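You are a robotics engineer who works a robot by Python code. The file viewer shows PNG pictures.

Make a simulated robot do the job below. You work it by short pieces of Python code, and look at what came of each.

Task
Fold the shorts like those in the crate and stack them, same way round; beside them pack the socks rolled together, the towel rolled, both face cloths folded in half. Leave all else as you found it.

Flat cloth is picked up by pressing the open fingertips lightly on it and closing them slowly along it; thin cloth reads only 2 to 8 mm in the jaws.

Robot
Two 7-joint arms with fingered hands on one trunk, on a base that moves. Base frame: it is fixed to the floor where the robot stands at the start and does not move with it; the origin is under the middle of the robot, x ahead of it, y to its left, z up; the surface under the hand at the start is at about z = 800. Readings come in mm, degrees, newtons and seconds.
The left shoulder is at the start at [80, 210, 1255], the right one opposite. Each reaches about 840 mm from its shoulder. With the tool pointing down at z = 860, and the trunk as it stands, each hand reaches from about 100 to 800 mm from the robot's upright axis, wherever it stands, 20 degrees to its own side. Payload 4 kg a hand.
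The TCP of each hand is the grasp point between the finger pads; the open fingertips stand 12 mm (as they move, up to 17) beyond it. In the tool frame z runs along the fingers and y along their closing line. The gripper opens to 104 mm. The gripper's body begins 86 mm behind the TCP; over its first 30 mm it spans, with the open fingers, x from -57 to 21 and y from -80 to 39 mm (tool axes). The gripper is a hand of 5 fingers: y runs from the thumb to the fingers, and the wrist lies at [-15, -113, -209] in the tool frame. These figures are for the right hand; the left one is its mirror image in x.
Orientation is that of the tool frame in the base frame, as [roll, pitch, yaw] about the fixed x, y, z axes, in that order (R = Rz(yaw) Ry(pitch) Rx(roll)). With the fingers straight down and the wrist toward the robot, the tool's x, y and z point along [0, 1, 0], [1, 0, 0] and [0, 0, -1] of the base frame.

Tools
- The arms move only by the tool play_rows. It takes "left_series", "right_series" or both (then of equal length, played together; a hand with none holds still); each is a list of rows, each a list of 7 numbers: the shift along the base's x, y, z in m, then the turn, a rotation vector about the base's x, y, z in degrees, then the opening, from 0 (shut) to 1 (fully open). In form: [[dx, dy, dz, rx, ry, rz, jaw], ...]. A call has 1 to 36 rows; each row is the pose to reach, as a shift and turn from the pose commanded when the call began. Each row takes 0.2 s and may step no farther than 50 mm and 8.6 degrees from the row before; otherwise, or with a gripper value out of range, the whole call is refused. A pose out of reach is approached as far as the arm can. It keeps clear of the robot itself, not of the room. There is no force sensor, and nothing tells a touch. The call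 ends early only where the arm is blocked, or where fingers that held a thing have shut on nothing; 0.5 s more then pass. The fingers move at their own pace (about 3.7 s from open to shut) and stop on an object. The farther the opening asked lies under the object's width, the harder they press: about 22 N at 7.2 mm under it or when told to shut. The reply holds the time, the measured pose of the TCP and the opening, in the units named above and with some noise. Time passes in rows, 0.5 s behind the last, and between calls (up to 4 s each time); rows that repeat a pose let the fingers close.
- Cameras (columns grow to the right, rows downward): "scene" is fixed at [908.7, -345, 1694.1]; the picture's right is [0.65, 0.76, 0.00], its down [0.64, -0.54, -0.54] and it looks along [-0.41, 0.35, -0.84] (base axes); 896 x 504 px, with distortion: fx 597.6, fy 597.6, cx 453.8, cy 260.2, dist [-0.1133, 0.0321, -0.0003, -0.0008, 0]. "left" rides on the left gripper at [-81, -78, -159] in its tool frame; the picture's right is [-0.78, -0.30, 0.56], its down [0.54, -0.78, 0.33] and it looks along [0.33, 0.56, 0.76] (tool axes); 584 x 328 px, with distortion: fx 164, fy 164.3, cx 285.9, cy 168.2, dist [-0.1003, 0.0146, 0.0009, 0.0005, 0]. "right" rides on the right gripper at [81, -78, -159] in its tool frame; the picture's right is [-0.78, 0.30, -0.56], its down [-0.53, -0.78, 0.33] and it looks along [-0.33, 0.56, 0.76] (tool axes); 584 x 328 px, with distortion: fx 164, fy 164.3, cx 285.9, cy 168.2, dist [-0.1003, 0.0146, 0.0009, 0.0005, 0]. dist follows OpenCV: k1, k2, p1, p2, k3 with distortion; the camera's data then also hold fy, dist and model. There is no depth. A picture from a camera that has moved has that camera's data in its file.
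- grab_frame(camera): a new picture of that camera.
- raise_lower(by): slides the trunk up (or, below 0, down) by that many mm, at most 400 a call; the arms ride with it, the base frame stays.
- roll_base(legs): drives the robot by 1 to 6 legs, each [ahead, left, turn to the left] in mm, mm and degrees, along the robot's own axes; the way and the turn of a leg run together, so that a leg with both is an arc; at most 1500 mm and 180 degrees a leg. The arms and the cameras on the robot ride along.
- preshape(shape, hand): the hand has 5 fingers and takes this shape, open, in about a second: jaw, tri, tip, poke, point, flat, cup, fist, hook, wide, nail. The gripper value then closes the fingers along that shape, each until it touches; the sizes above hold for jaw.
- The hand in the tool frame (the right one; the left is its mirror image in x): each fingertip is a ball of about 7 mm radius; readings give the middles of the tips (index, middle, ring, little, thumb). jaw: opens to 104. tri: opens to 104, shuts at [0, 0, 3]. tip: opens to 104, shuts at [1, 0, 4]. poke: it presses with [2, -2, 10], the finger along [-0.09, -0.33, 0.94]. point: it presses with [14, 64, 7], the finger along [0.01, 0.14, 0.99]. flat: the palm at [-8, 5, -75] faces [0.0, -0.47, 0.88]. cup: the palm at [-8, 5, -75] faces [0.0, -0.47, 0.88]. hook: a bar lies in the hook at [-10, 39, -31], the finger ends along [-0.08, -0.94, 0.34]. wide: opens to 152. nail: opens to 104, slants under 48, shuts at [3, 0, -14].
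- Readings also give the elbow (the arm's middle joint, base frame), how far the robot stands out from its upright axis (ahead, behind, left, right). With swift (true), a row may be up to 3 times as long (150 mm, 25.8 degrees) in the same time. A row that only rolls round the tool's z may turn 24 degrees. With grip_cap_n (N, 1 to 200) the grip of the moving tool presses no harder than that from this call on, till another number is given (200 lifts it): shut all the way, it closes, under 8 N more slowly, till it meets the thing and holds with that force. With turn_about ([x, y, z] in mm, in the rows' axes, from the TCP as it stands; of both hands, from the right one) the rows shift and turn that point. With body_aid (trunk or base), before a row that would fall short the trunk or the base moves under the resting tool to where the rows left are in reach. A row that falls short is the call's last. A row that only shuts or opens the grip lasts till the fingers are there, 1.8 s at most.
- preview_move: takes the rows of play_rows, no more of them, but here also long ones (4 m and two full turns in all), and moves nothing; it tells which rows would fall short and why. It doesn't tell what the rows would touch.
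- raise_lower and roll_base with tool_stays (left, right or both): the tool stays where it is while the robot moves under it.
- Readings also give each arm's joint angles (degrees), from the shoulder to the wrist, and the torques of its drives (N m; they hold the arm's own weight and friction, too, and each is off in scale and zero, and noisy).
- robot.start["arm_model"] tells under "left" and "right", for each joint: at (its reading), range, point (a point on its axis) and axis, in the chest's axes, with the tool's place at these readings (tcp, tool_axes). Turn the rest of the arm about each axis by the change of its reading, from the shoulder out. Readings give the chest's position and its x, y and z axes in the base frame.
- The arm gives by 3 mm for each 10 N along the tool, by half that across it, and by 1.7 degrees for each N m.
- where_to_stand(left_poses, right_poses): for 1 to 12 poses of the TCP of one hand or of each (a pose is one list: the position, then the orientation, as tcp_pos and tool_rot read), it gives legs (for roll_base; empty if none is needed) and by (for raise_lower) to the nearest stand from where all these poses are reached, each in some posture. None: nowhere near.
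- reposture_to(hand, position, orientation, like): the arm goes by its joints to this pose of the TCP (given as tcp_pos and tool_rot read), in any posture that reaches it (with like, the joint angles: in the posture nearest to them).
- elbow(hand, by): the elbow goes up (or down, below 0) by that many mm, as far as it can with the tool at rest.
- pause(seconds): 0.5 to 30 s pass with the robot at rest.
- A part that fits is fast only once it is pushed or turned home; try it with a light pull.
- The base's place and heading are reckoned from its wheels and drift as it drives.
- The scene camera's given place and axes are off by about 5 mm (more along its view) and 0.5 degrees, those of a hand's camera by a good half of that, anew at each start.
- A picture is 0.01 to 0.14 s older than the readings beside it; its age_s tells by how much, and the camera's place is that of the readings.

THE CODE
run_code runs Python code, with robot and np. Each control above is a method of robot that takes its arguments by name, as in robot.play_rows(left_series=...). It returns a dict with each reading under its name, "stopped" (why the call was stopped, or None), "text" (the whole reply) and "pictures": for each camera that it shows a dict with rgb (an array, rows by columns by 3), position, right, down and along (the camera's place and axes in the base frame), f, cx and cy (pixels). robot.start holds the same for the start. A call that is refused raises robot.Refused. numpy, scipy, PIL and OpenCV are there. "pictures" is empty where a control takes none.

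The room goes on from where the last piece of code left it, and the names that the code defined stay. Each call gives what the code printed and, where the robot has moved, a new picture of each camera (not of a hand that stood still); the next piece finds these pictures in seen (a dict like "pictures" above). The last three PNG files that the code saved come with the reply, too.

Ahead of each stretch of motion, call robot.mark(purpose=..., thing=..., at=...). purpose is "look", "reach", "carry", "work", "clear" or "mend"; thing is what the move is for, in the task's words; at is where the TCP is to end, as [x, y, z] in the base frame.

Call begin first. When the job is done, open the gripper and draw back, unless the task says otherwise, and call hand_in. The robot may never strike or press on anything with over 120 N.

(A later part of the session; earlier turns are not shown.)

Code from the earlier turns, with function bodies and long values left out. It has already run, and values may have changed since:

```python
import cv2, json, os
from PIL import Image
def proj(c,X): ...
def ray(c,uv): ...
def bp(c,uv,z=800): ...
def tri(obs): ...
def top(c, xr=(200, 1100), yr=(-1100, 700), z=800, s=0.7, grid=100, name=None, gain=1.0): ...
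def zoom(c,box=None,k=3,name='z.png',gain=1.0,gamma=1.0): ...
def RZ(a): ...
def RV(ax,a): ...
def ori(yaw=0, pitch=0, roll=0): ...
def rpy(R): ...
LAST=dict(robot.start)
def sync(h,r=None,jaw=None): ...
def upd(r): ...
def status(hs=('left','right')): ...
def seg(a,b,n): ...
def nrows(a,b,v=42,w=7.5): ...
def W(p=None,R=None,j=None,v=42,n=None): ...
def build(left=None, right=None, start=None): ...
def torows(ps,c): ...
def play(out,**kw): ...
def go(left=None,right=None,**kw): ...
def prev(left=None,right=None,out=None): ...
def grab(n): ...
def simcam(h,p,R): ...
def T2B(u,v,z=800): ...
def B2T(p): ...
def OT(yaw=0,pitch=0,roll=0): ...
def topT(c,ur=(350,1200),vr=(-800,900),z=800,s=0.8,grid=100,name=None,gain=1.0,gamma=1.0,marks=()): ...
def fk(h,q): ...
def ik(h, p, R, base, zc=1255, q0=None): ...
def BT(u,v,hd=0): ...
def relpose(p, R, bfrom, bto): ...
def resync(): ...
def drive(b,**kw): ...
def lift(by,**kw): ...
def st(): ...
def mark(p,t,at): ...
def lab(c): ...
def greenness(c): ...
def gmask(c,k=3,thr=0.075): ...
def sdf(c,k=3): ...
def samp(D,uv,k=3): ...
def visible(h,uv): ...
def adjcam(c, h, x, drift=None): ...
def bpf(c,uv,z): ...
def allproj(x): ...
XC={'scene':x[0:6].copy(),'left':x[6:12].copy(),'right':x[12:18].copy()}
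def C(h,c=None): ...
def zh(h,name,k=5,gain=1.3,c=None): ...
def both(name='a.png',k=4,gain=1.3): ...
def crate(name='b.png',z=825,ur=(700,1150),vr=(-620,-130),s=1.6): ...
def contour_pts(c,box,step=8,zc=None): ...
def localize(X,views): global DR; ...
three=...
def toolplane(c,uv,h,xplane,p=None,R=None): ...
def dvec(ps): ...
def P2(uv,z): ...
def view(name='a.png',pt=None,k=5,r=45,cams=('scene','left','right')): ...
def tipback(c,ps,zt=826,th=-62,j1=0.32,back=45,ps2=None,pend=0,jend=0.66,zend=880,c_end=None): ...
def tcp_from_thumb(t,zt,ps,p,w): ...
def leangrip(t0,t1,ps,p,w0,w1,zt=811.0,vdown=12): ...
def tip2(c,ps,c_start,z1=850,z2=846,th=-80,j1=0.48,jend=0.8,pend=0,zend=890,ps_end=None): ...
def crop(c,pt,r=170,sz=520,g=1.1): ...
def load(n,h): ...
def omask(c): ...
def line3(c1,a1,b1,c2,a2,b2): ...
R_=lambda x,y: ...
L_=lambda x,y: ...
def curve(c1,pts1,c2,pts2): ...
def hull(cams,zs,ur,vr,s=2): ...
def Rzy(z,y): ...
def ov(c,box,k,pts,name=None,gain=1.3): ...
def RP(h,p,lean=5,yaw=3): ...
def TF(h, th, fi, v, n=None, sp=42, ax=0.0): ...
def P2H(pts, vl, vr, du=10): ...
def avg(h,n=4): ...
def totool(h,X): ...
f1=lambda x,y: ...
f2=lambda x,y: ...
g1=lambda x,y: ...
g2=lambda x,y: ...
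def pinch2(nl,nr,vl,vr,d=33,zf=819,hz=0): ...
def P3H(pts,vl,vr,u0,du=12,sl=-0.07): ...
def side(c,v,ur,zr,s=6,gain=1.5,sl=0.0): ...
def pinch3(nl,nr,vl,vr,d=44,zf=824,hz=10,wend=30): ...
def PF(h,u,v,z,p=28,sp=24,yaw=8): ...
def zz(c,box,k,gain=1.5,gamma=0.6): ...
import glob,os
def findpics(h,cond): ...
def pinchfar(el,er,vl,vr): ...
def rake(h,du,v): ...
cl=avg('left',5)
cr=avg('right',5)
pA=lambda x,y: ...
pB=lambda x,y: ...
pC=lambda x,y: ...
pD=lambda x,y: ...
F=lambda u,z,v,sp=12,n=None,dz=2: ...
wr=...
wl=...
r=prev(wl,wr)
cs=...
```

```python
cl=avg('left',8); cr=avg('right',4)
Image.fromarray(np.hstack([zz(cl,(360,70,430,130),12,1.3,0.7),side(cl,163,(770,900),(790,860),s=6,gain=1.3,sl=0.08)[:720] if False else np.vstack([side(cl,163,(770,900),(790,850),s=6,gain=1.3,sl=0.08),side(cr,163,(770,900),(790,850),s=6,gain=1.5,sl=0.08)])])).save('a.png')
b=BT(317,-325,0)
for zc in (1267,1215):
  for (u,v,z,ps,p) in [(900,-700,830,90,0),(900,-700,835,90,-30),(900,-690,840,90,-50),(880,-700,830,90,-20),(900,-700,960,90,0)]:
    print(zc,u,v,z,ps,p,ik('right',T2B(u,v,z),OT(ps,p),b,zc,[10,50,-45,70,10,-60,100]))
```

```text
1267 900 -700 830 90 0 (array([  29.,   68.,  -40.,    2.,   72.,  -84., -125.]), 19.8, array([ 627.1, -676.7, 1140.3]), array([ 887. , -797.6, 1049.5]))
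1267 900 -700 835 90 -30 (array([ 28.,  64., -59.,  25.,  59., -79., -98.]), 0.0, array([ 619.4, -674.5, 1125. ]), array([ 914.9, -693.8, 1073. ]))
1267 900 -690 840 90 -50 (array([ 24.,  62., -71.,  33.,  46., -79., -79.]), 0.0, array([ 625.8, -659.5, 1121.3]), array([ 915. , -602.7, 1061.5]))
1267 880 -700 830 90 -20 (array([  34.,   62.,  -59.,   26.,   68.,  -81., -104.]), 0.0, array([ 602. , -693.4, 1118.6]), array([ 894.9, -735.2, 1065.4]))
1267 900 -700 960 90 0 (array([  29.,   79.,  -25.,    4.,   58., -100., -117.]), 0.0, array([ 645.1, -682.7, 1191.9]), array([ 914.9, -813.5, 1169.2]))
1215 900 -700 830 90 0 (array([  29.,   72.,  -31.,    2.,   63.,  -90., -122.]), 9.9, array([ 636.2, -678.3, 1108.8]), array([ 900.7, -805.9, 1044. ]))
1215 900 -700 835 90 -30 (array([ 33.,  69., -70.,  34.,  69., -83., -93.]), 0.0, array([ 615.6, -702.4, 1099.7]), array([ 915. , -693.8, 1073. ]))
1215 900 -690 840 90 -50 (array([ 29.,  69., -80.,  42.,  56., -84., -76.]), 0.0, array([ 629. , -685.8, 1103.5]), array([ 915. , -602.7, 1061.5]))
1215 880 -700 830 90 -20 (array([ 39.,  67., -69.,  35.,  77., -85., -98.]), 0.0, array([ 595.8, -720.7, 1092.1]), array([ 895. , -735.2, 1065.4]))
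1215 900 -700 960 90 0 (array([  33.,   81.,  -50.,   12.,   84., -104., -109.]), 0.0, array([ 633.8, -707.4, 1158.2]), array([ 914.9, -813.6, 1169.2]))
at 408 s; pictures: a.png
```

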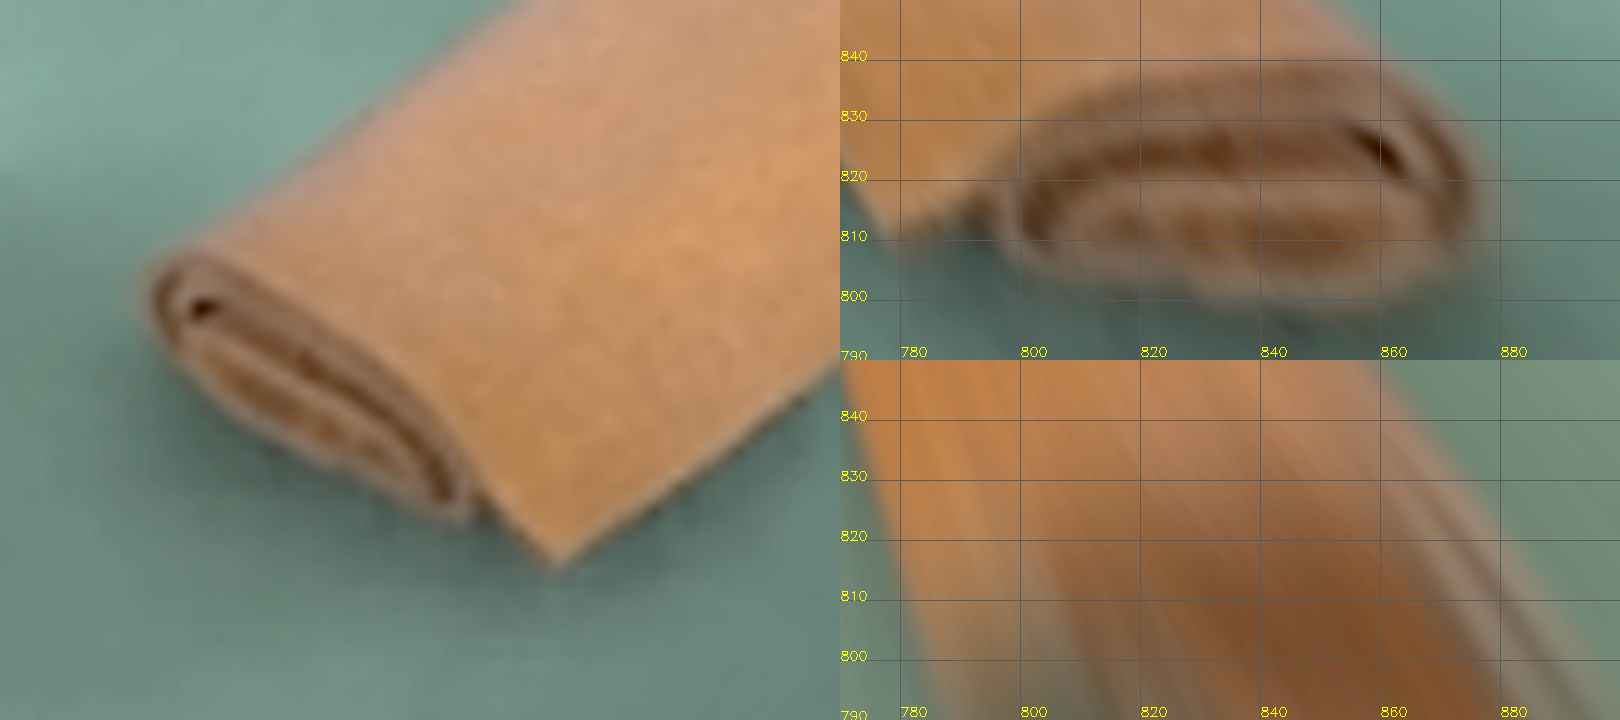

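```python
print({k:v for k,v in LAST.items() if not k.startswith('left') and not k.startswith('right') and k!='text'})
print({k:v for k,v in robot.start.items() if k not in('pictures','arm_model','text') and not k.startswith('left') and not k.startswith('right')})
fs=sorted(glob.glob('pics/*_scene.json')); print(fs[:12])
c0=C('scene',load(int(fs[0][5:8]),'scene'))
Image.fromarray(np.vstack([zz(c0,(100,0,700,330),2.6,1.6,0.6),zz(avg('scene',3),(100,0,700,330),2.6,1.6,0.6)])).save('a.png')
```

```text
{'stopped': None, 'clock': 408.3, 'trunk travel left (down, up)': [-642.0, 198.0], 'robot x, y, heading': [299.0, -8.3, -8.0], 'stands out': [570.0, 270.0, 450.0, 300.0], 'chest position': [302.0, -4.8, 1266.6], 'chest axes': [[0.99, -0.1407, -0.0018], [0.1407, 0.99, -0.001], [0.0019, 0.0007, 1.0]], 'pictures': {'scene': {'position': array([ 908.7, -345. , 1694.1]), 'right': array([0.6458, 0.7635, 0.    ]), 'down': array([ 0.6421, -0.5432, -0.5409]), 'along': array([-0.413 ,  0.3494, -0.8411]), 'f': 597.6, 'cx': 453.8, 'cy': 260.2, 'fy': 597.6, 'dist': array([-0.1133,  0.0321, -0.0003, -0.0008,  0.    ]), 'model': 'radial', 'age_s': 0.037, 'rgb': array([[[124, 130, 132],
        [125, 134, 135],
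        [126, 135, 137],
        ...,
        [ 70,  75,  75],
        [ 67,  71,  69],
        [ 67,  72,  70]],

       [[124, 133, 130],
        [124, 133, 132],
        [125, 135, 135],
        ...,
        [ 69,  75,  77],
        [ 67,  73,  73],
        [ 69,  76,  75]],

       [[126, 137, 136],
        [127, 137, 137],
        [127, 137, 136],
        ...,
        [ 66,  71,  74],
        [ 65,  71,  73],
        [ 67,  74,  75]],

       ...,

       [[161, 172, 175],
        [163, 174, 178],
        [161, 172, 176],
        ...,
        [120, 127, 122],
        [119, 126, 120],
        [116, 122, 118]],

       [[163, 173, 174],
        [168, 180, 182],
        [170, 180, 184],
        ...,
        [122, 128, 124],
        [120, 127, 122],
        [117, 124, 118]],

       [[165, 174, 178],
        [166, 177, 181],
        [164, 176, 179],
        ...,
        [117, 123, 121],
        [122, 129, 125],
        [122, 131, 125]]], shape=(504, 896, 3), dtype=uint8)}, 'right': {'position': array([ 291.5, -247.4, 1171.3]), 'right': array([ 0.2974, -0.7763,  0.5559]), 'down': array([-0.7776, -0.5347, -0.3307]), 'along': array([ 0.554 , -0.3339, -0.7626]), 'f': 164.0, 'cx': 285.9, 'cy': 168.2, 'fy': 164.3, 'dist': array([-0.1003,  0.0146,  0.0009,  0.0005,  0.    ]), 'model': 'radial', 'age_s': 0.022, 'rgb': array([[[146, 137, 113],
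        [148, 140, 116],
        [149, 140, 116],
        ...,
        [153, 155, 146],
        [153, 155, 146],
        [150, 153, 145]],

       [[147, 139, 113],
        [148, 140, 115],
        [148, 139, 114],
        ...,
        [153, 155, 146],
        [152, 154, 145],
        [151, 152, 144]],

       [[143, 135, 110],
        [145, 137, 111],
        [146, 137, 112],
        ...,
        [152, 154, 146],
        [152, 155, 146],
        [151, 153, 144]],

       ...,

       [[ 14,  17,  16],
        [  9,  12,  11],
        [  5,   8,   7],
        ...,
        [ 51,  54,  51],
        [ 52,  54,  52],
        [ 53,  56,  53]],

       [[  9,  11,  11],
        [  6,   8,   7],
        [  4,   6,   6],
        ...,
        [ 49,  54,  51],
        [ 50,  54,  51],
        [ 50,  54,  52]],

       [[  7,   9,   8],
        [  6,   6,   7],
        [  4,   6,   6],
        ...,
        [ 50,  54,  52],
        [ 50,  54,  52],
        [ 49,  53,  52]]], shape=(328, 584, 3), dtype=uint8)}, 'left': {'position': array([ 400.3,   38.8, 1115.7]), 'right': array([-0.297 , -0.7768, -0.5554]), 'down': array([-0.7789,  0.5336, -0.3296]), 'along': array([ 0.5524,  0.3348, -0.7634]), 'f': 164.0, 'cx': 285.9, 'cy': 168.2, 'fy': 164.3, 'dist': array([-0.1003,  0.0146,  0.0009,  0.0005,  0.    ]), 'model': 'radial', 'age_s': 0.012, 'rgb': array([[[101, 110, 108],
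        [102, 110, 109],
        [102, 110, 111],
        ...,
        [ 48,  68,  63],
        [ 44,  66,  60],
        [ 48,  70,  64]],

       [[103, 111, 111],
        [103, 111, 111],
        [101, 111, 110],
        ...,
        [ 61,  84,  78],
        [ 67,  91,  85],
        [ 71,  96,  90]],

       [[102, 110, 110],
        [101, 111, 110],
        [101, 110, 109],
        ...,
        [ 77, 104,  98],
        [ 83, 112, 105],
        [ 83, 112, 104]],

       ...,

       [[ 41,  46,  47],
        [ 41,  47,  47],
        [ 40,  46,  47],
        ...,
        [ 76,  86, 100],
        [ 75,  86, 100],
        [ 75,  86, 100]],

       [[ 39,  44,  46],
        [ 39,  44,  45],
        [ 38,  44,  44],
        ...,
        [ 76,  86, 100],
        [ 77,  87, 100],
        [ 75,  86, 100]],

       [[ 40,  46,  46],
        [ 40,  45,  46],
        [ 39,  45,  45],
        ...,
        [ 75,  85,  99],
        [ 77,  88, 101],
        [ 75,  86,  99]]], shape=(328, 584, 3), dtype=uint8)}}, 'arm_model': {'left': {'at': [-6.97, 17.79, -9.1, 111.27, -7.13, -93.17, 13.91], 'range': [[-107.0, 107.0], [-66.0, 124.0], [-147.0, 147.0], [2.0, 147.0], [-164.0, 164.0], [-115.0, 115.0], [-172.0, 172.0]], 'point': [[77.7, 210.9, 70.1], [77.8, 210.9, 0.1], [105.3, 207.5, -85.6], [151.1, 205.0, -291.5], [209.8, 184.7, -215.6], [360.9, 136.0, -87.5], [403.1, 136.0, -143.4]], 'axis': [[-0.0017, 0.0007, 1.0], [-0.1214, -0.9926, 0.0005], [-0.305, 0.0378, 0.9516], [-0.2693, -0.9618, -0.0481], [-0.7406, 0.2388, -0.6281], [-0.1908, -0.971, -0.1442], [-0.6023, -0.0002, 0.7983]], 'slides': [False, False, False, False, False, False, False], 'tcp': [474.5, 121.0, -296.7], 'tool_axes': [[-0.0011, 1.0, -0.0006], [1.0, 0.0011, 0.0006], [0.0006, -0.0006, -1.0]]}, 'right': {'at': [91.22, 30.98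, -62.16, 129.32, 41.61, -99.8, 0.15], 'range': [[-107.0, 107.0], [-66.0, 124.0], [-147.0, 147.0], [2.0, 147.0], [-164.0, 164.0], [-115.0, 115.0], [-172.0, 172.0]], 'point': [[77.7, -209.1, 70.4], [77.8, -209.1, 0.4], [77.0, -255.5, -76.7], [57.5, -355.3, -261.6], [112.1, -341.8, -181.3], [251.4, -341.3, -32.2], [293.7, -341.3, -88.1]], 'axis': [[0.0017, -0.0007, -1.0], [-0.9998, 0.0212, -0.0017], [-0.0095, -0.5152, -0.857], [-0.4838, -0.7477, 0.4549], [0.683, 0.0025, 0.7304], [0.0017, -1.0, 0.0017], [0.6035, -0.0003, -0.7973]], 'slides': [False, False, False, False, False, False, False], 'tcp': [365.4, -326.4, -241.2], 'tool_axes': [[0.0004, 1.0, -0.0001], [1.0, -0.0004, 0.0021], [0.0021, -0.0001, -1.0]]}}, 'stopped in row 5 (right hand)': 'the held thing left the tool; the commanded pose is now the measured one'}
{'stopped': None, 'clock': 0.0, 'trunk travel left (down, up)': [-630.0, 210.0], 'robot x, y, heading': [-1.6, 2.5, 0.2], 'stands out': [550.0, 270.0, 280.0, 430.0], 'chest position': [2.2, -0.9, 1254.6], 'chest axes': [[1.0, 0.0, -0.0017], [0.0, 1.0, 0.0007], [0.0017, -0.0007, 1.0]]}
['pics/000_scene.json', 'pics/001_scene.json', 'pics/005_scene.json', 'pics/007_scene.json', 'pics/009_scene.json', 'pics/013_scene.json', 'pics/016_scene.json', 'pics/021_scene.json', 'pics/026_scene.json', 'pics/030_scene.json', 'pics/037_scene.json', 'pics/040_scene.json']
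at 408 s; pictures: a.png
```

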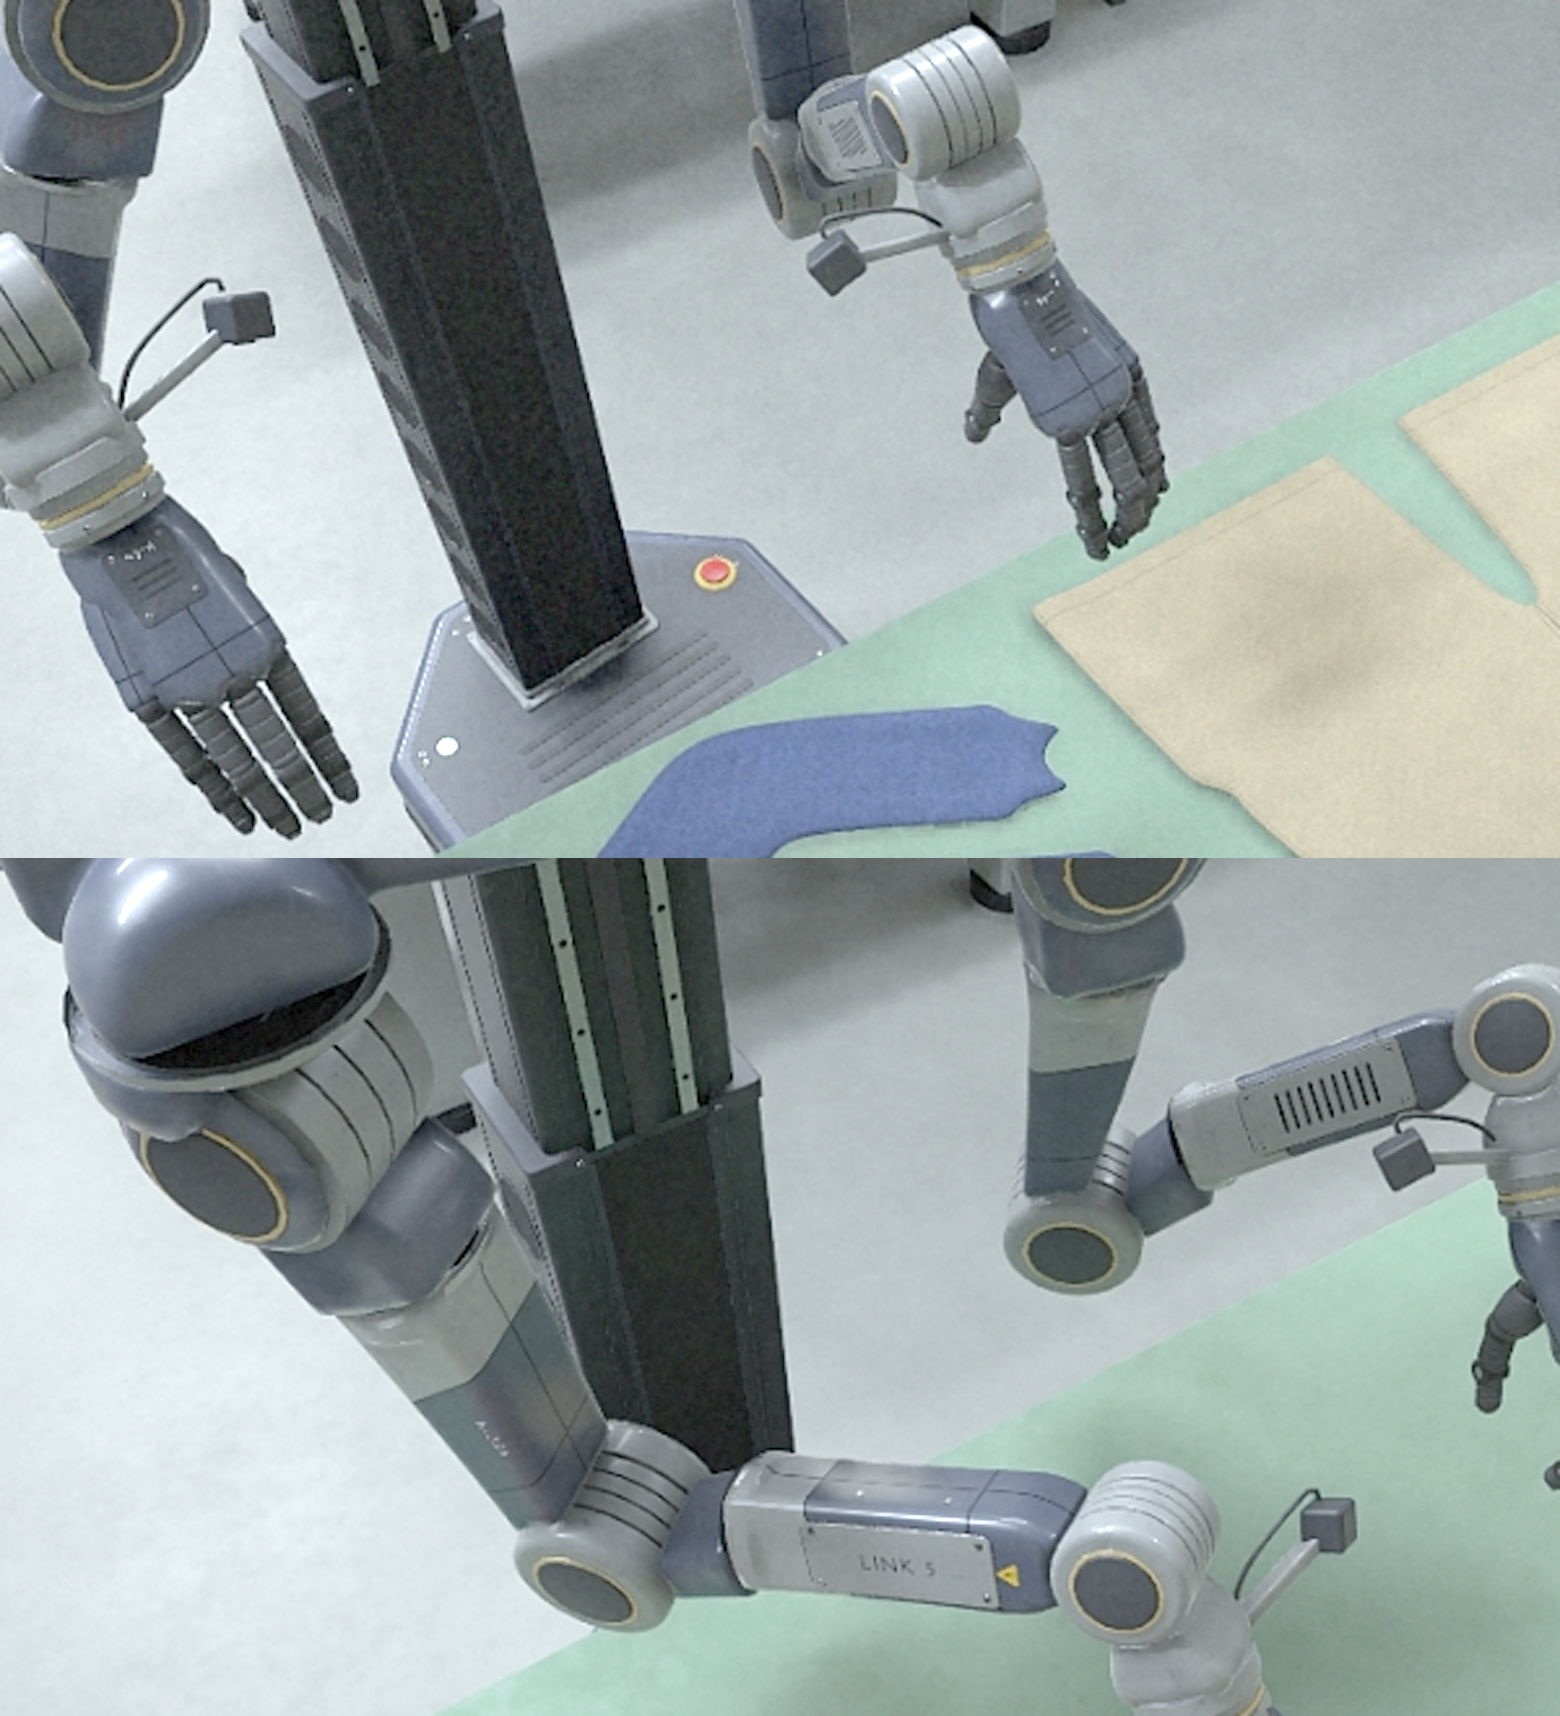

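```python
c1=C('scene',grab('scene'))
def torobot(c,b):
    c2=dict(c); Rm=RZ(-b[2])
    c2['position']=Rm.apply(c['position']-np.array([b[0],b[1],0]))
    for k in ('right','down','along'): c2[k]=Rm.apply(c[k])
    return c2
j=int(fs[0][5:8]); c0=adjcam(load(j,'scene'),'scene',XC['scene'])
a0=torobot(c0,(-1.6,2.5,0.2)); a1=torobot(c1,LAST['robot x, y, heading'])
print(tri([(a0,(225,36.5)),(a1,(307.7,119.2))]),tri([(a0,(292,4.6)),(a1,(392.3,86.5))]))
for z in (200,250,300):
    print(z,bp(a0,np.array([[392,770],[440,615],[628,532],[745,540],[845,640],[440,852],[525,705],[657,625]])/2.6+[100,0],z)[:,:2].tolist())
def chk(b,zc,poses):
    for h,u,v,z,ps,p in poses:
        best=min((ik(h,T2B(u,v,z),OT(ps,p),b,zc,q0) for q0 in ([20,45,-45,70,20,-60,30],[0,40,-20,70,-20,-60,-30],[0,40,20,60,0,-60,60])),key=lambda o:o[1])
        print(h,u,v,z,ps,p,best)
poses=[('left',905,-697,841,-90,30),('left',905,-697,960,-90,15),('left',965,-650,820,-90,-10),('left',965,-515,820,-90,0),('right',775,-650,820,-90,-10),('right',775,-515,820,-90,0),('left',665,-615,811,-90,0),('right',475,-615,811,-90,0)]
for b in (BT(310,-340,-45),BT(330,-350,-35)):
    print(b); chk(b,1230,poses)
```

```text
(array([ -69.8,  -66.1, 1034.3]), [2.3, 2.3]) (array([ -40.5,   70.7, 1055.9]), [6.4, 6.4])
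200 [[-128.9, -247.2], [-280.3, -94.3], [-237.1, 150.5], [-132.4, 253.3], [63.9, 253.4], [-3.9, -258.4], [-104.3, -84.2], [-97.6, 97.1]]
250 [[-94.2, -250.5], [-240.5, -102.8], [-198.7, 133.8], [-97.5, 233.3], [92.3, 233.3], [26.7, -261.4], [-70.3, -93.0], [-63.9, 82.2]]
300 [[-59.4, -253.9], [-200.7, -111.2], [-160.4, 117.2], [-62.7, 213.2], [120.6, 213.3], [57.3, -264.4], [-36.4, -101.8], [-30.2, 67.4]]
(np.float64(257.67188627104963), np.float64(-381.18919059375133), -53.3)
left 905 -697 841 -90 30 (array([ 19.,  40., -13.,  43.,  76., -55., -83.]), 0.0, array([ 676. , -319.8,  987.7]), array([ 920. , -494.1,  965.5]))
left 905 -697 960 -90 15 (array([ 29.,  56., -42.,  58.,  68., -62., -43.]), 0.0, array([ 749. , -300.1, 1050.3]), array([ 920. , -533.2, 1132.8]))
left 965 -650 820 -90 -10 (array([ 10.,  71., -20.,   2.,  45., -59., -65.]), 0.1, array([ 746. , -398.6, 1114.6]), array([ 979.9, -574.6, 1045.8]))
left 965 -515 820 -90 0 (array([ 46.,  50., -47.,  48.,  67., -69., -64.]), 0.0, array([ 733.8, -229. , 1025.4]), array([ 980. , -401.5, 1029.3]))
right 775 -650 820 -90 -10 (array([-32.,  61., -42.,  27.,   9., -85.,  98.]), 0.0, array([ 462.9, -612.3, 1071.7]), array([ 760.1, -574.5, 1045.8]))
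right 775 -515 820 -90 0 (array([-57.,  68., -45.,   8.,   8., -87., 114.]), 0.0, array([ 486.2, -501.7, 1102.7]), array([ 760. , -401.5, 1029.2]))
left 665 -615 811 -90 0 (array([ 36.,  11., -55.,  96.,  25., -69., -26.]), 0.0, array([ 563.8, -238.1,  933.6]), array([ 680. , -501.5, 1020.3]))
right 475 -615 811 -90 0 (array([ 41., -31., -70., 107., -64., -82.,  70.]), 0.0, array([ 186.5, -384.6,  976.5]), array([ 460.1, -501.5, 1020.2]))
(np.float64(276.0188400424193), np.float64(-393.9715725044605), -43.3)
left 905 -697 841 -90 30 (array([  5.,  43., -10.,  38.,  76., -53., -85.]), 0.0, array([ 681.2, -314.2,  997.3]), array([ 920. , -494.1,  965.5]))
left 905 -697 960 -90 15 (array([ 14.,  58., -40.,  53.,  67., -61., -44.]), 0.0, array([ 749.5, -297.1, 1058. ]), array([ 920. , -533.2, 1132.8]))
left 965 -650 820 -90 -10 (array([ -2.,  71.,  -7.,   2.,  32., -56., -63.]), 8.1, array([ 737.4, -387.5, 1114.3]), array([ 968.5, -567.4, 1046.3]))
left 965 -515 820 -90 0 (array([ 32.,  51., -47.,  46.,  67., -67., -63.]), 0.0, array([ 740.2, -220.1, 1031.2]), array([ 980. , -401.5, 1029.3]))
right 775 -650 820 -90 -10 (array([-50.,  46.,  35.,  53., -51., -87.,  78.]), 0.0, array([ 470.2, -501.8, 1012. ]), array([ 760.1, -574.5, 1045.8]))
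right 775 -515 820 -90 0 (array([-64.,  51.,  31.,  39., -60., -93., 100.]), 0.0, array([ 463. , -447.9, 1028.7]), array([ 760.1, -401.5, 1029.2]))
left 665 -615 811 -90 0 (array([ 28.,  21., -67.,  92.,  29., -64., -15.]), 0.0, array([ 617.3, -216.7,  947.5]), array([ 680. , -501.5, 1020.3]))
right 475 -615 811 -90 0 (array([ 27., -35., -53., 115., -63., -82.,  76.]), 0.0, array([ 174.1, -413.1,  991.4]), array([ 460.1, -501.5, 1020.2]))
at 408 s; pictures: none, as the robot has not moved
```

```python
poses=[('left',900,-697,841,-90,30),('left',900,-690,960,-90,15),('left',960,-650,820,-90,0),('left',960,-520,820,-90,0),('left',960,-520,1020,-90,0),('right',775,-650,820,-90,0),('right',775,-520,820,-90,0),('right',775,-520,1020,-90,0),('right',775,-520,820,-90,25),('right',775,-520,820,90,0),('right',775,-650,820,90,-10),('left',665,-615,811,-90,0),('right',475,-615,811,-90,0),('right',475,-615,811,90,0)]
for b in (BT(345,-350,-35),):
    print(b); chk(b,1267,poses)
cs=C('scene',grab('scene'))
topT(cs,(380,760),(-800,-200),z=803,s=2,grid=50,name='a.png',gain=1.3)
```

```text
(np.float64(290.86172687845385), np.float64(-396.13691551947505), -43.3)
left 900 -697 841 -90 30 (array([  2.,  40.,  -7.,  35.,  77., -51., -91.]), 0.0, array([ 679.9, -316.1, 1024.2]), array([ 915. , -494.1,  965.5]))
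left 900 -690 960 -90 15 (array([ 16.,  52., -42.,  57.,  66., -58., -44.]), 0.0, array([ 748.6, -283.7, 1070.4]), array([ 915. , -526.2, 1132.8]))
left 960 -650 820 -90 0 (array([  1.,  62., -18.,   9.,  54., -53., -71.]), 0.0, array([ 746.1, -358.7, 1109.4]), array([ 974.9, -536.5, 1029.3]))
left 960 -520 820 -90 0 (array([ 31.,  46., -46.,  46.,  64., -64., -64.]), 0.0, array([ 736.9, -224. , 1049.2]), array([ 975. , -406.5, 1029.3]))
left 960 -520 1020 -90 0 (array([ 41.,  68., -62.,  65.,  81., -75., -40.]), 0.0, array([ 801.1, -175.9, 1146. ]), array([ 975. , -406.5, 1229.3]))
right 775 -650 820 -90 0 (array([-47.,  39.,  19.,  49., -49., -87.,  90.]), 0.0, array([ 459.7, -522.4, 1023.9]), array([ 760.1, -536.5, 1029.2]))
right 775 -520 820 -90 0 (array([-61.,  46.,  21.,  39., -51., -93., 105.]), 0.0, array([ 466.6, -470.2, 1044.6]), array([ 760.1, -406.5, 1029.2]))
right 775 -520 1020 -90 0 (array([ -25.,   94., -107.,   60.,   78., -106.,  137.]), 0.0, array([ 579.4, -637.2, 1296.6]), array([ 760.1, -406.4, 1229.2]))
right 775 -520 820 -90 25 (array([-61.,  59., -48.,   2.,  -5., -96., 129.]), 6.2, array([ 521.2, -470.1, 1102.4]), array([ 751.9, -333.1,  966.8]))
right 775 -520 820 90 0 (array([-12.,  53., -53.,  36.,  79., -77., -93.]), 0.0, array([ 495.9, -673.4, 1077.7]), array([ 790. , -633.6, 1029.2]))
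right 775 -650 820 90 -10 (array([  -4.,   59.,  -58.,   29.,   75.,  -81., -101.]), 0.0, array([ 495.1, -709.7, 1102.5]), array([ 789.9, -725.5, 1045.8]))
left 665 -615 811 -90 0 (array([ 23.,  13., -59.,  88.,  24., -60., -21.]), 0.0, array([ 591.8, -218.1,  972.9]), array([ 680. , -501.5, 1020.3]))
right 475 -615 811 -90 0 (array([ 18., -34., -44., 111., -60., -79.,  83.]), 0.0, array([ 168.1, -430. , 1027.8]), array([ 460.1, -501.5, 1020.2]))
right 475 -615 811 90 0 (array([  71.,   53., -120.,   99.,   85.,  -70.,  -92.]), 0.0, array([ 206.3, -796.7, 1093.1]), array([ 490. , -728.6, 1020.2]))
at 408 s; pictures: a.png
```

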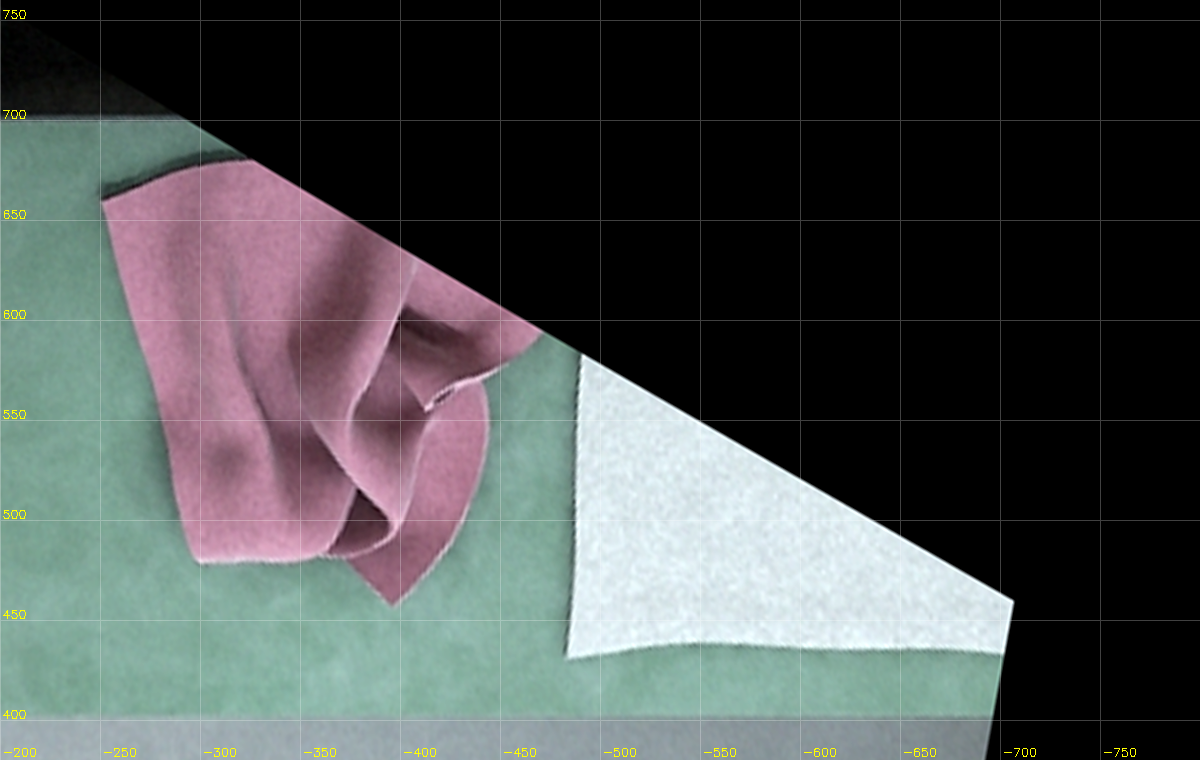

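```python
def TFy(h,th,fi,v,yaw=4.5,lean=3,n=None,sp=42,v2=None):
    th=np.array(th,float); fi=np.array(fi,float); d=fi-th; L=np.linalg.norm(d); p=np.degrees(np.arctan2(d[1],d[0])); w=min(104,max(L-15.5,0))
    R=RZ(yaw)*RP(h,p,lean,0); m=(th+fi)/2
    return W(T2B(m[0],v,m[1])-R.apply([0,0,3.4]),R,w/104,v=sp,n=n)
wl=[W(T2B(740,270,945),RP('left',2,3,0),0.75,v=36),TFy('left',(786,880),(902,881),19,sp=32)]
wr=[W(T2B(730,-40,950),RP('right',4),0.6,v=36),W(T2B(620,-230,985),RP('right',0),0.5,v=36)]
r=prev(wl,wr)
if 'every row is in reach' in r['text']:
    mark('reach','rolled towel',T2B(845,19,818))
    go(wl,wr); st()
    three((720,940),(-170,240),z=818,s=1.45,name='b.png')
```

```text
15 rows: every row is in reach
left fingertips at the last pose, as now bent (base frame): [[870.0, -112.0, 881.0], [871.0, -95.0, 880.0], [872.0, -78.0, 884.0], [875.0, -62.0, 895.0], [804.0, -102.0, 881.0]]
right fingertips at the last pose, as now bent (base frame): [[623.0, -315.0, 982.0], [621.0, -332.0, 980.0], [621.0, -349.0, 982.0], [619.0, -365.0, 995.0], [536.0, -313.0, 982.0]]
left T [843.2  18.3 884.5] err [-0.9 -0.7  0.6] rerr [ 0.2  0.1 -0.2] w 100.3 
  q [1.0, 37.2, -52.5, 77.3, -0.1, -76.8, 56.7] tau [-0.24, 13.42, 2.42, 7.61, -0.71, 0.43, -0.01] elb [ 548.2  266.9 1020. ] 
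  tips [[-5.9, 53.8, 4.1], [10.0, 57.0, 3.9], [28.1, 57.4, 0.0], [43.2, 55.7, -19.7], [0.3, -57.9, 2.0]] tipz [881.1 880.5 883.5 902.5 882.1]
right T [ 620.  -230.2  985. ] err [-0.  -0.2  0. ] rerr [-0.1  0.   0.1] w 51.5 
  q [-1.9, -4.8, 37.8, 138.2, 29.0, -103.5, -21.6] tau [0.75, 1.65, -0.41, 4.63, 0.46, 0.89, 0.0] elb [ 336.8 -161.1  969. ] 
  tips [[6.2, 32.4, 4.2], [-10.7, 33.2, 3.9], [-27.1, 33.1, -0.1], [-43.1, 36.3, -12.1], [0.4, -34.0, 2.6]] tipz [981.3 980.2 982.8 993.4 982.4]
t 412.5 base [299.0, -8.3, -8.0] chest [301.9, -6.6, 1266.5] stopped None
at 412 s; pictures: scene, right, left, b.png
```

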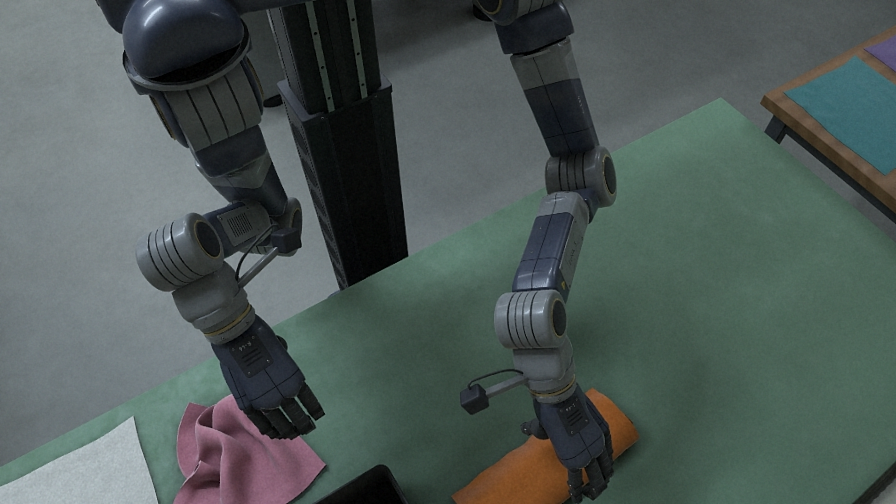

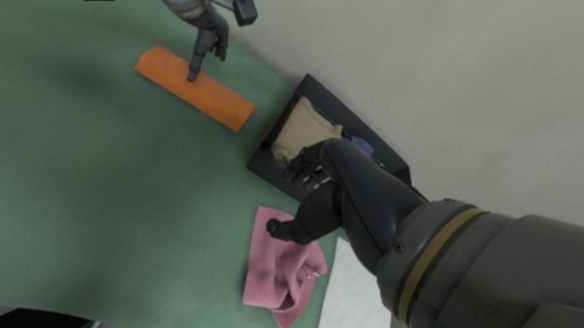

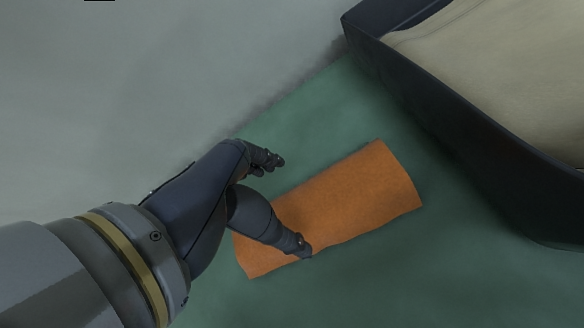

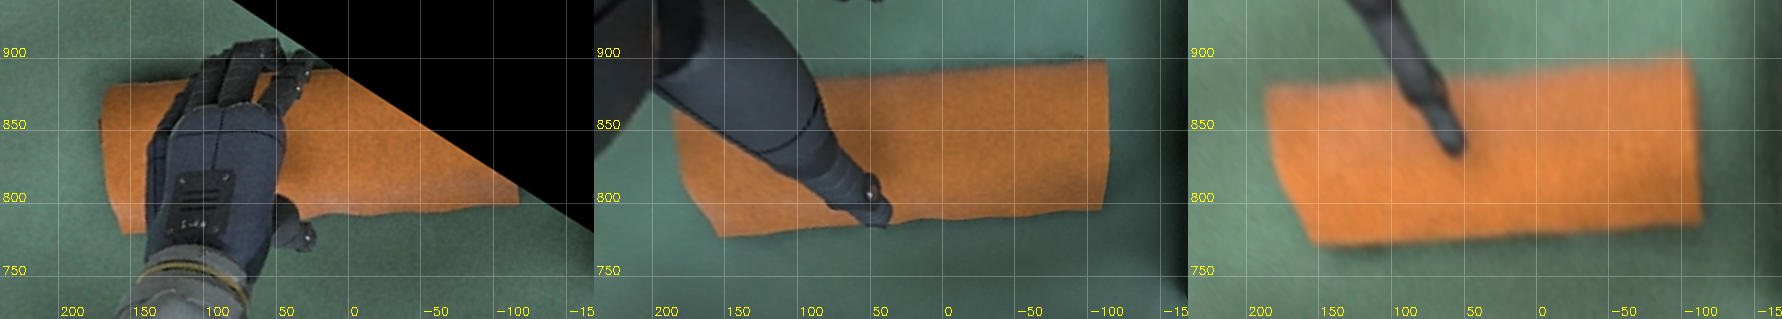

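```python
wl=[TFy('left',(787,840),(906,841),19,sp=16),TFy('left',(787,813),(905,815),19,sp=10),TFy('left',(806,813.5),(888,815),19,n=7),TFy('left',(824,823),(872,822),19,n=7),TFy('left',(829,828),(867,826),19,n=3)]
go(wl,grip_cap_n=8)
go([W(j=0.12,n=3)],grip_cap_n=8); st()
mark('carry','rolled towel',T2B(900,-697,841))
go([W(T2B(846,19,890),v=16)]); st()
cs=avg('scene',3); zoom(cs,(420,330,680,504),k=6,name='a.png',gain=1.5,gamma=0.7)
view('c.png',T2B(846,24,880),r=90,cams=('left','right'))
```

```text
left T [847.8  18.7 830.4] err [-0.5 -0.5  0. ] rerr [ 0.2 -0.  -0.2] w 26.4 
  q [-0.2, 36.8, -52.9, 67.5, 2.1, -69.3, 57.5] tau [-0.25, 13.99, 2.45, 7.79, -0.64, 0.39, 0.0] elb [ 546.7  263.7 1019. ] 
  tips [[-5.9, 21.0, 4.1], [10.5, 20.0, 3.9], [27.5, 17.4, 0.3], [43.0, 18.3, -12.0], [-1.1, -16.1, 1.8]] tipz [825.5 825.  827.8 839.3 829.5]
right T [ 620.  -230.3  985. ] err [-0.  -0.3  0. ] rerr [-0.1  0.   0.1] w 51.5 
  q [-1.8, -4.9, 37.8, 138.2, 29.0, -103.5, -21.6] tau [0.86, 2.17, -0.3, 4.7, 0.46, 0.81, -0.02] elb [ 336.8 -161.1  969. ] 
  tips [[6.2, 32.4, 4.2], [-10.7, 33.2, 3.9], [-27.1, 33.1, -0.1], [-43.1, 36.3, -12.1], [0.4, -34.0, 2.6]] tipz [981.3 980.2 982.8 993.4 982.4]
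t 418.9 base [299.0, -8.3, -8.0] chest [302.0, -6.7, 1266.6] stopped None
left T [845.8  17.4 890.8] err [-0.5 -1.6  0.8] rerr [ 0.2 -0.  -0.2] w 26.1 
  q [-0.2, 40.0, -50.5, 75.3, 4.4, -79.2, 55.0] tau [-0.57, 14.92, 2.89, 7.07, -0.6, 0.46, -0.01] elb [ 559.8  263.6 1029. ] 
  tips [[-5.9, 21.0, 4.1], [10.5, 20.0, 3.9], [27.5, 17.4, 0.3], [43.0, 18.3, -12.0], [-1.1, -16.1, 1.8]] tipz [885.9 885.4 888.2 899.7 889.9]
right T [ 620.  -230.3  984.9] err [-0.  -0.3 -0.1] rerr [-0.1  0.   0.1] w 51.5 
  q [-1.8, -4.9, 37.8, 138.2, 29.0, -103.5, -21.6] tau [0.82, 2.17, -0.25, 4.74, 0.45, 0.78, -0.02] elb [ 335.8 -161.2  969. ] 
  tips [[6.2, 32.4, 4.2], [-10.7, 33.2, 3.9], [-27.1, 33.1, -0.1], [-43.1, 36.3, -12.1], [0.4, -34.0, 2.6]] tipz [981.2 980.1 982.7 993.3 982.3]
t 420.1 base [299.0, -8.3, -8.0] chest [302.0, -6.8, 1266.6] stopped None
at 421 s; pictures: scene, left, a.png, c.png
```

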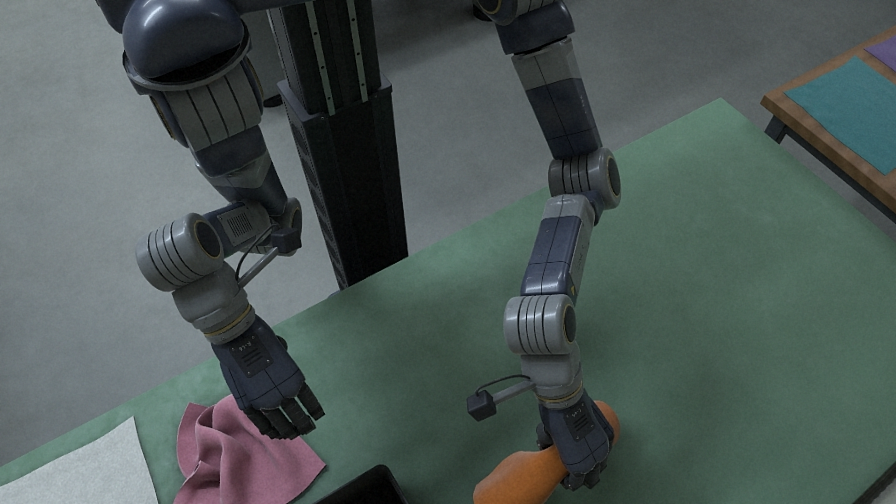

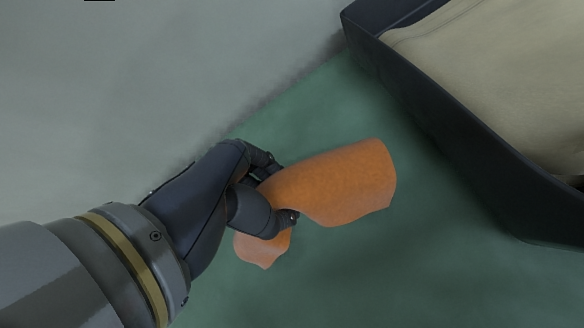

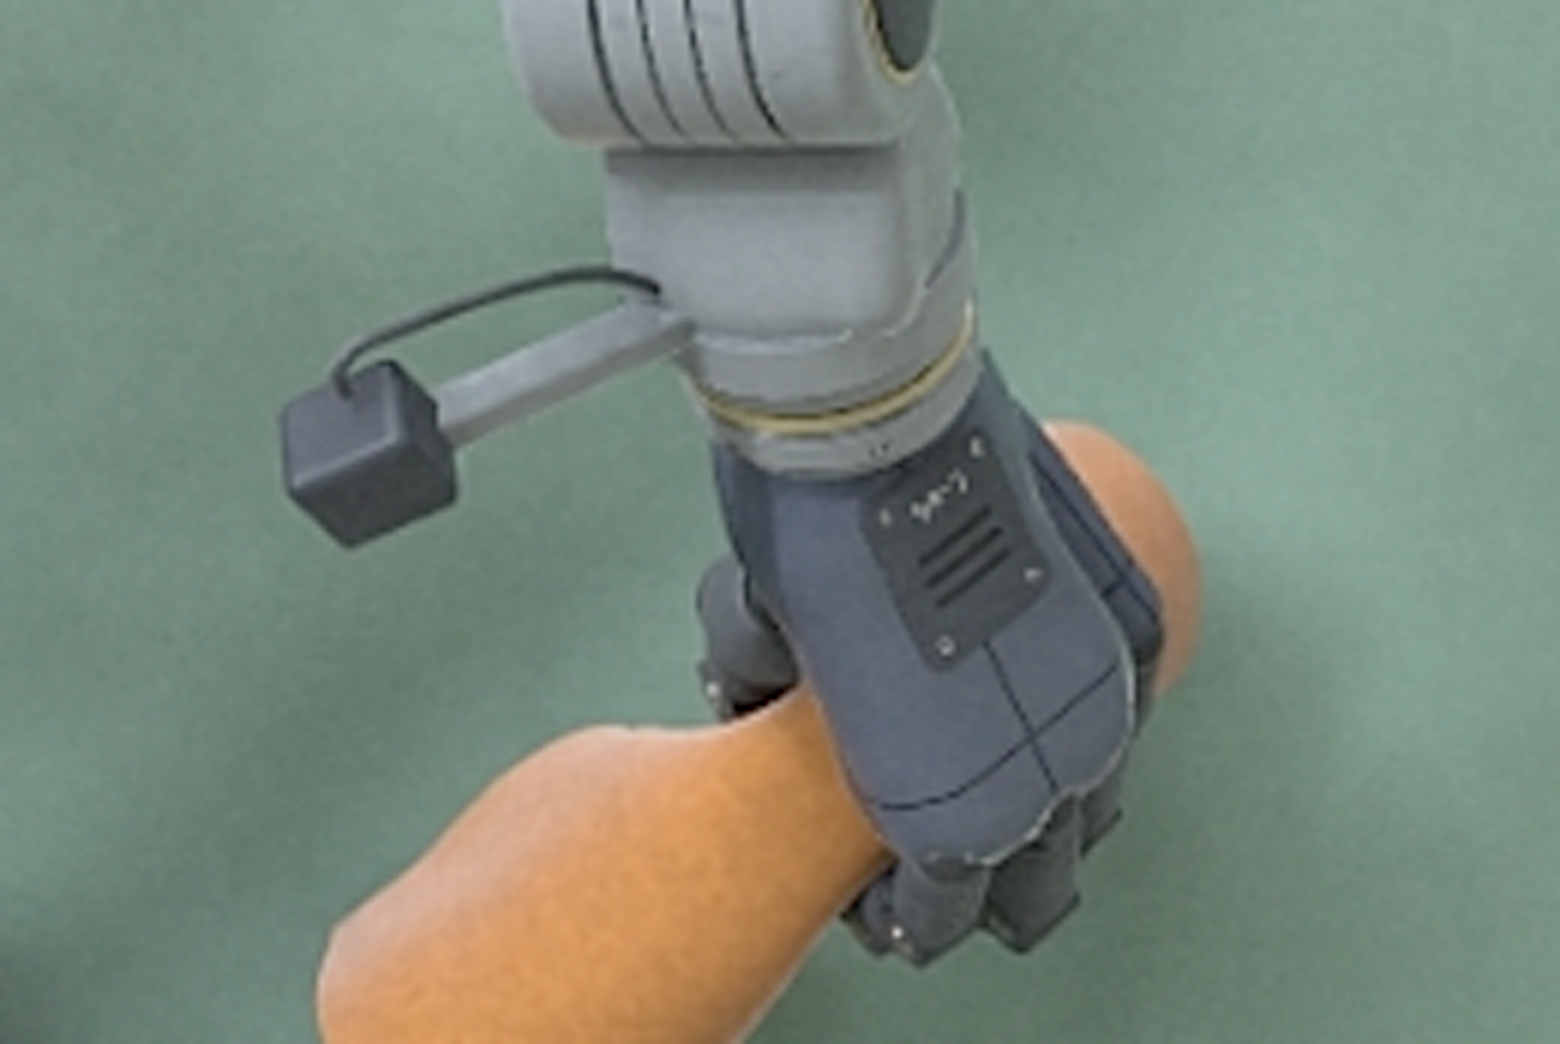

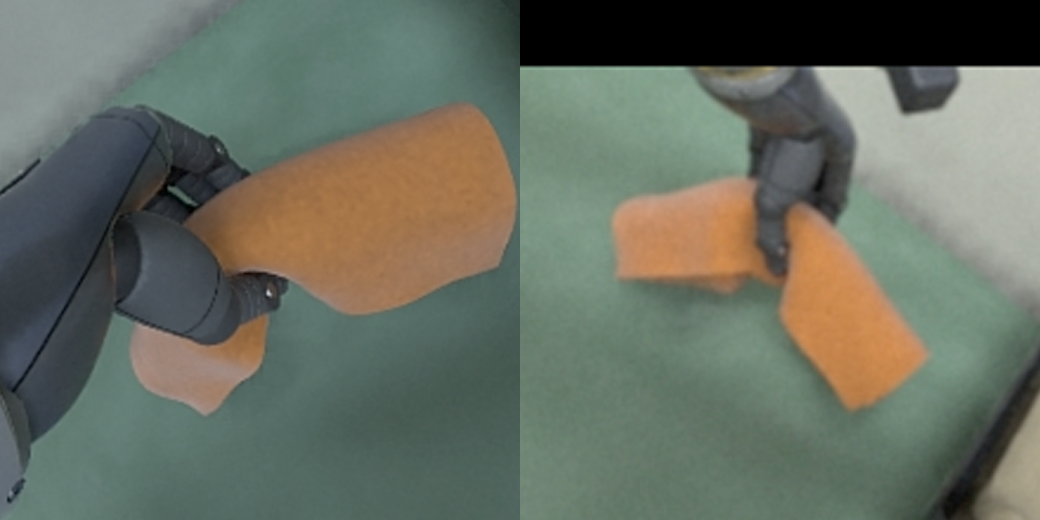

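```python
bt=BT(345,-350,-35); b=LAST['robot x, y, heading']
RLp=lambda p: RZ(-90)*RP('left',p,3,0)
p_,R_=relpose(T2B(885,-640,1015),RLp(8),b,bt)
wl=[W(T2B(860,40,970),RZ(-20)*RP('left',2,3,0),v=26),W(p_,R_,v=26)]
r=prev(wl)
if 'every row is in reach' in r['text']:
    go(wl); drive(bt); st()
    cl=avg('left',2); cr=avg('right',2)
    Image.fromarray(np.vstack([cv2.resize(np.clip(255*(c['rgb']/255.*g)**0.7,0,255).astype(np.uint8),None,fx=2.4,fy=2.4,interpolation=cv2.INTER_CUBIC) for c,g in ((cl,1.3),(cr,1.5))])).save('a.png')
    crate('b.png',z=885,ur=(680,1160),vr=(-800,-400),s=1.8)
```

```text
9 rows: every row is in reach
left fingertips at the last pose, as now bent (base frame): [[915.0, -44.0, 1015.0], [930.0, -36.0, 1014.0], [943.0, -25.0, 1016.0], [958.0, -17.0, 1028.0], [903.0, -9.0, 1012.0]]
base now [291.2, -388.3, -44.3] T [ 344.2 -342.2] -36.0 wanted [ 290.9 -396.1  -43.3] None
left T [ 878.9 -642.2 1015.7] err [0. 0. 0.] rerr [0. 0. 0.] w 19.8 
  q [22.3, 55.1, -43.7, 69.9, 63.2, -73.7, -31.1] tau [-0.06, 16.19, 3.88, 7.03, 0.54, 0.66, 0.0] elb [ 767.7 -260.9 1084. ] 
  tips [[-5.6, 18.8, 3.5], [10.5, 17.0, 3.7], [28.2, 13.8, 0.0], [42.7, 15.1, -12.1], [-2.9, -13.8, 2.1]] tipz [1015.2 1013.9 1016.3 1027.7 1011.8]
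right T [ 447.5 -748.2  985.1] err [0. 0. 0.] rerr [0. 0. 0.] w 51.5 
  q [-1.8, -5.2, 37.9, 138.2, 29.3, -103.2, -21.7] tau [0.96, 1.7, -0.2, 4.96, 0.52, 0.82, -0.01] elb [ 258.4 -524.2  970. ] 
  tips [[6.2, 32.4, 4.2], [-10.7, 33.2, 3.9], [-27.1, 33.1, -0.1], [-43.1, 36.3, -12.1], [0.4, -34.0, 2.6]] tipz [981.4 980.3 982.9 993.5 982.5]
t 426.6 base [291.2, -388.3, -44.3] chest [294.2, -389.9, 1267.4] stopped None
at 427 s; pictures: scene, right, left, a.png, b.png
```

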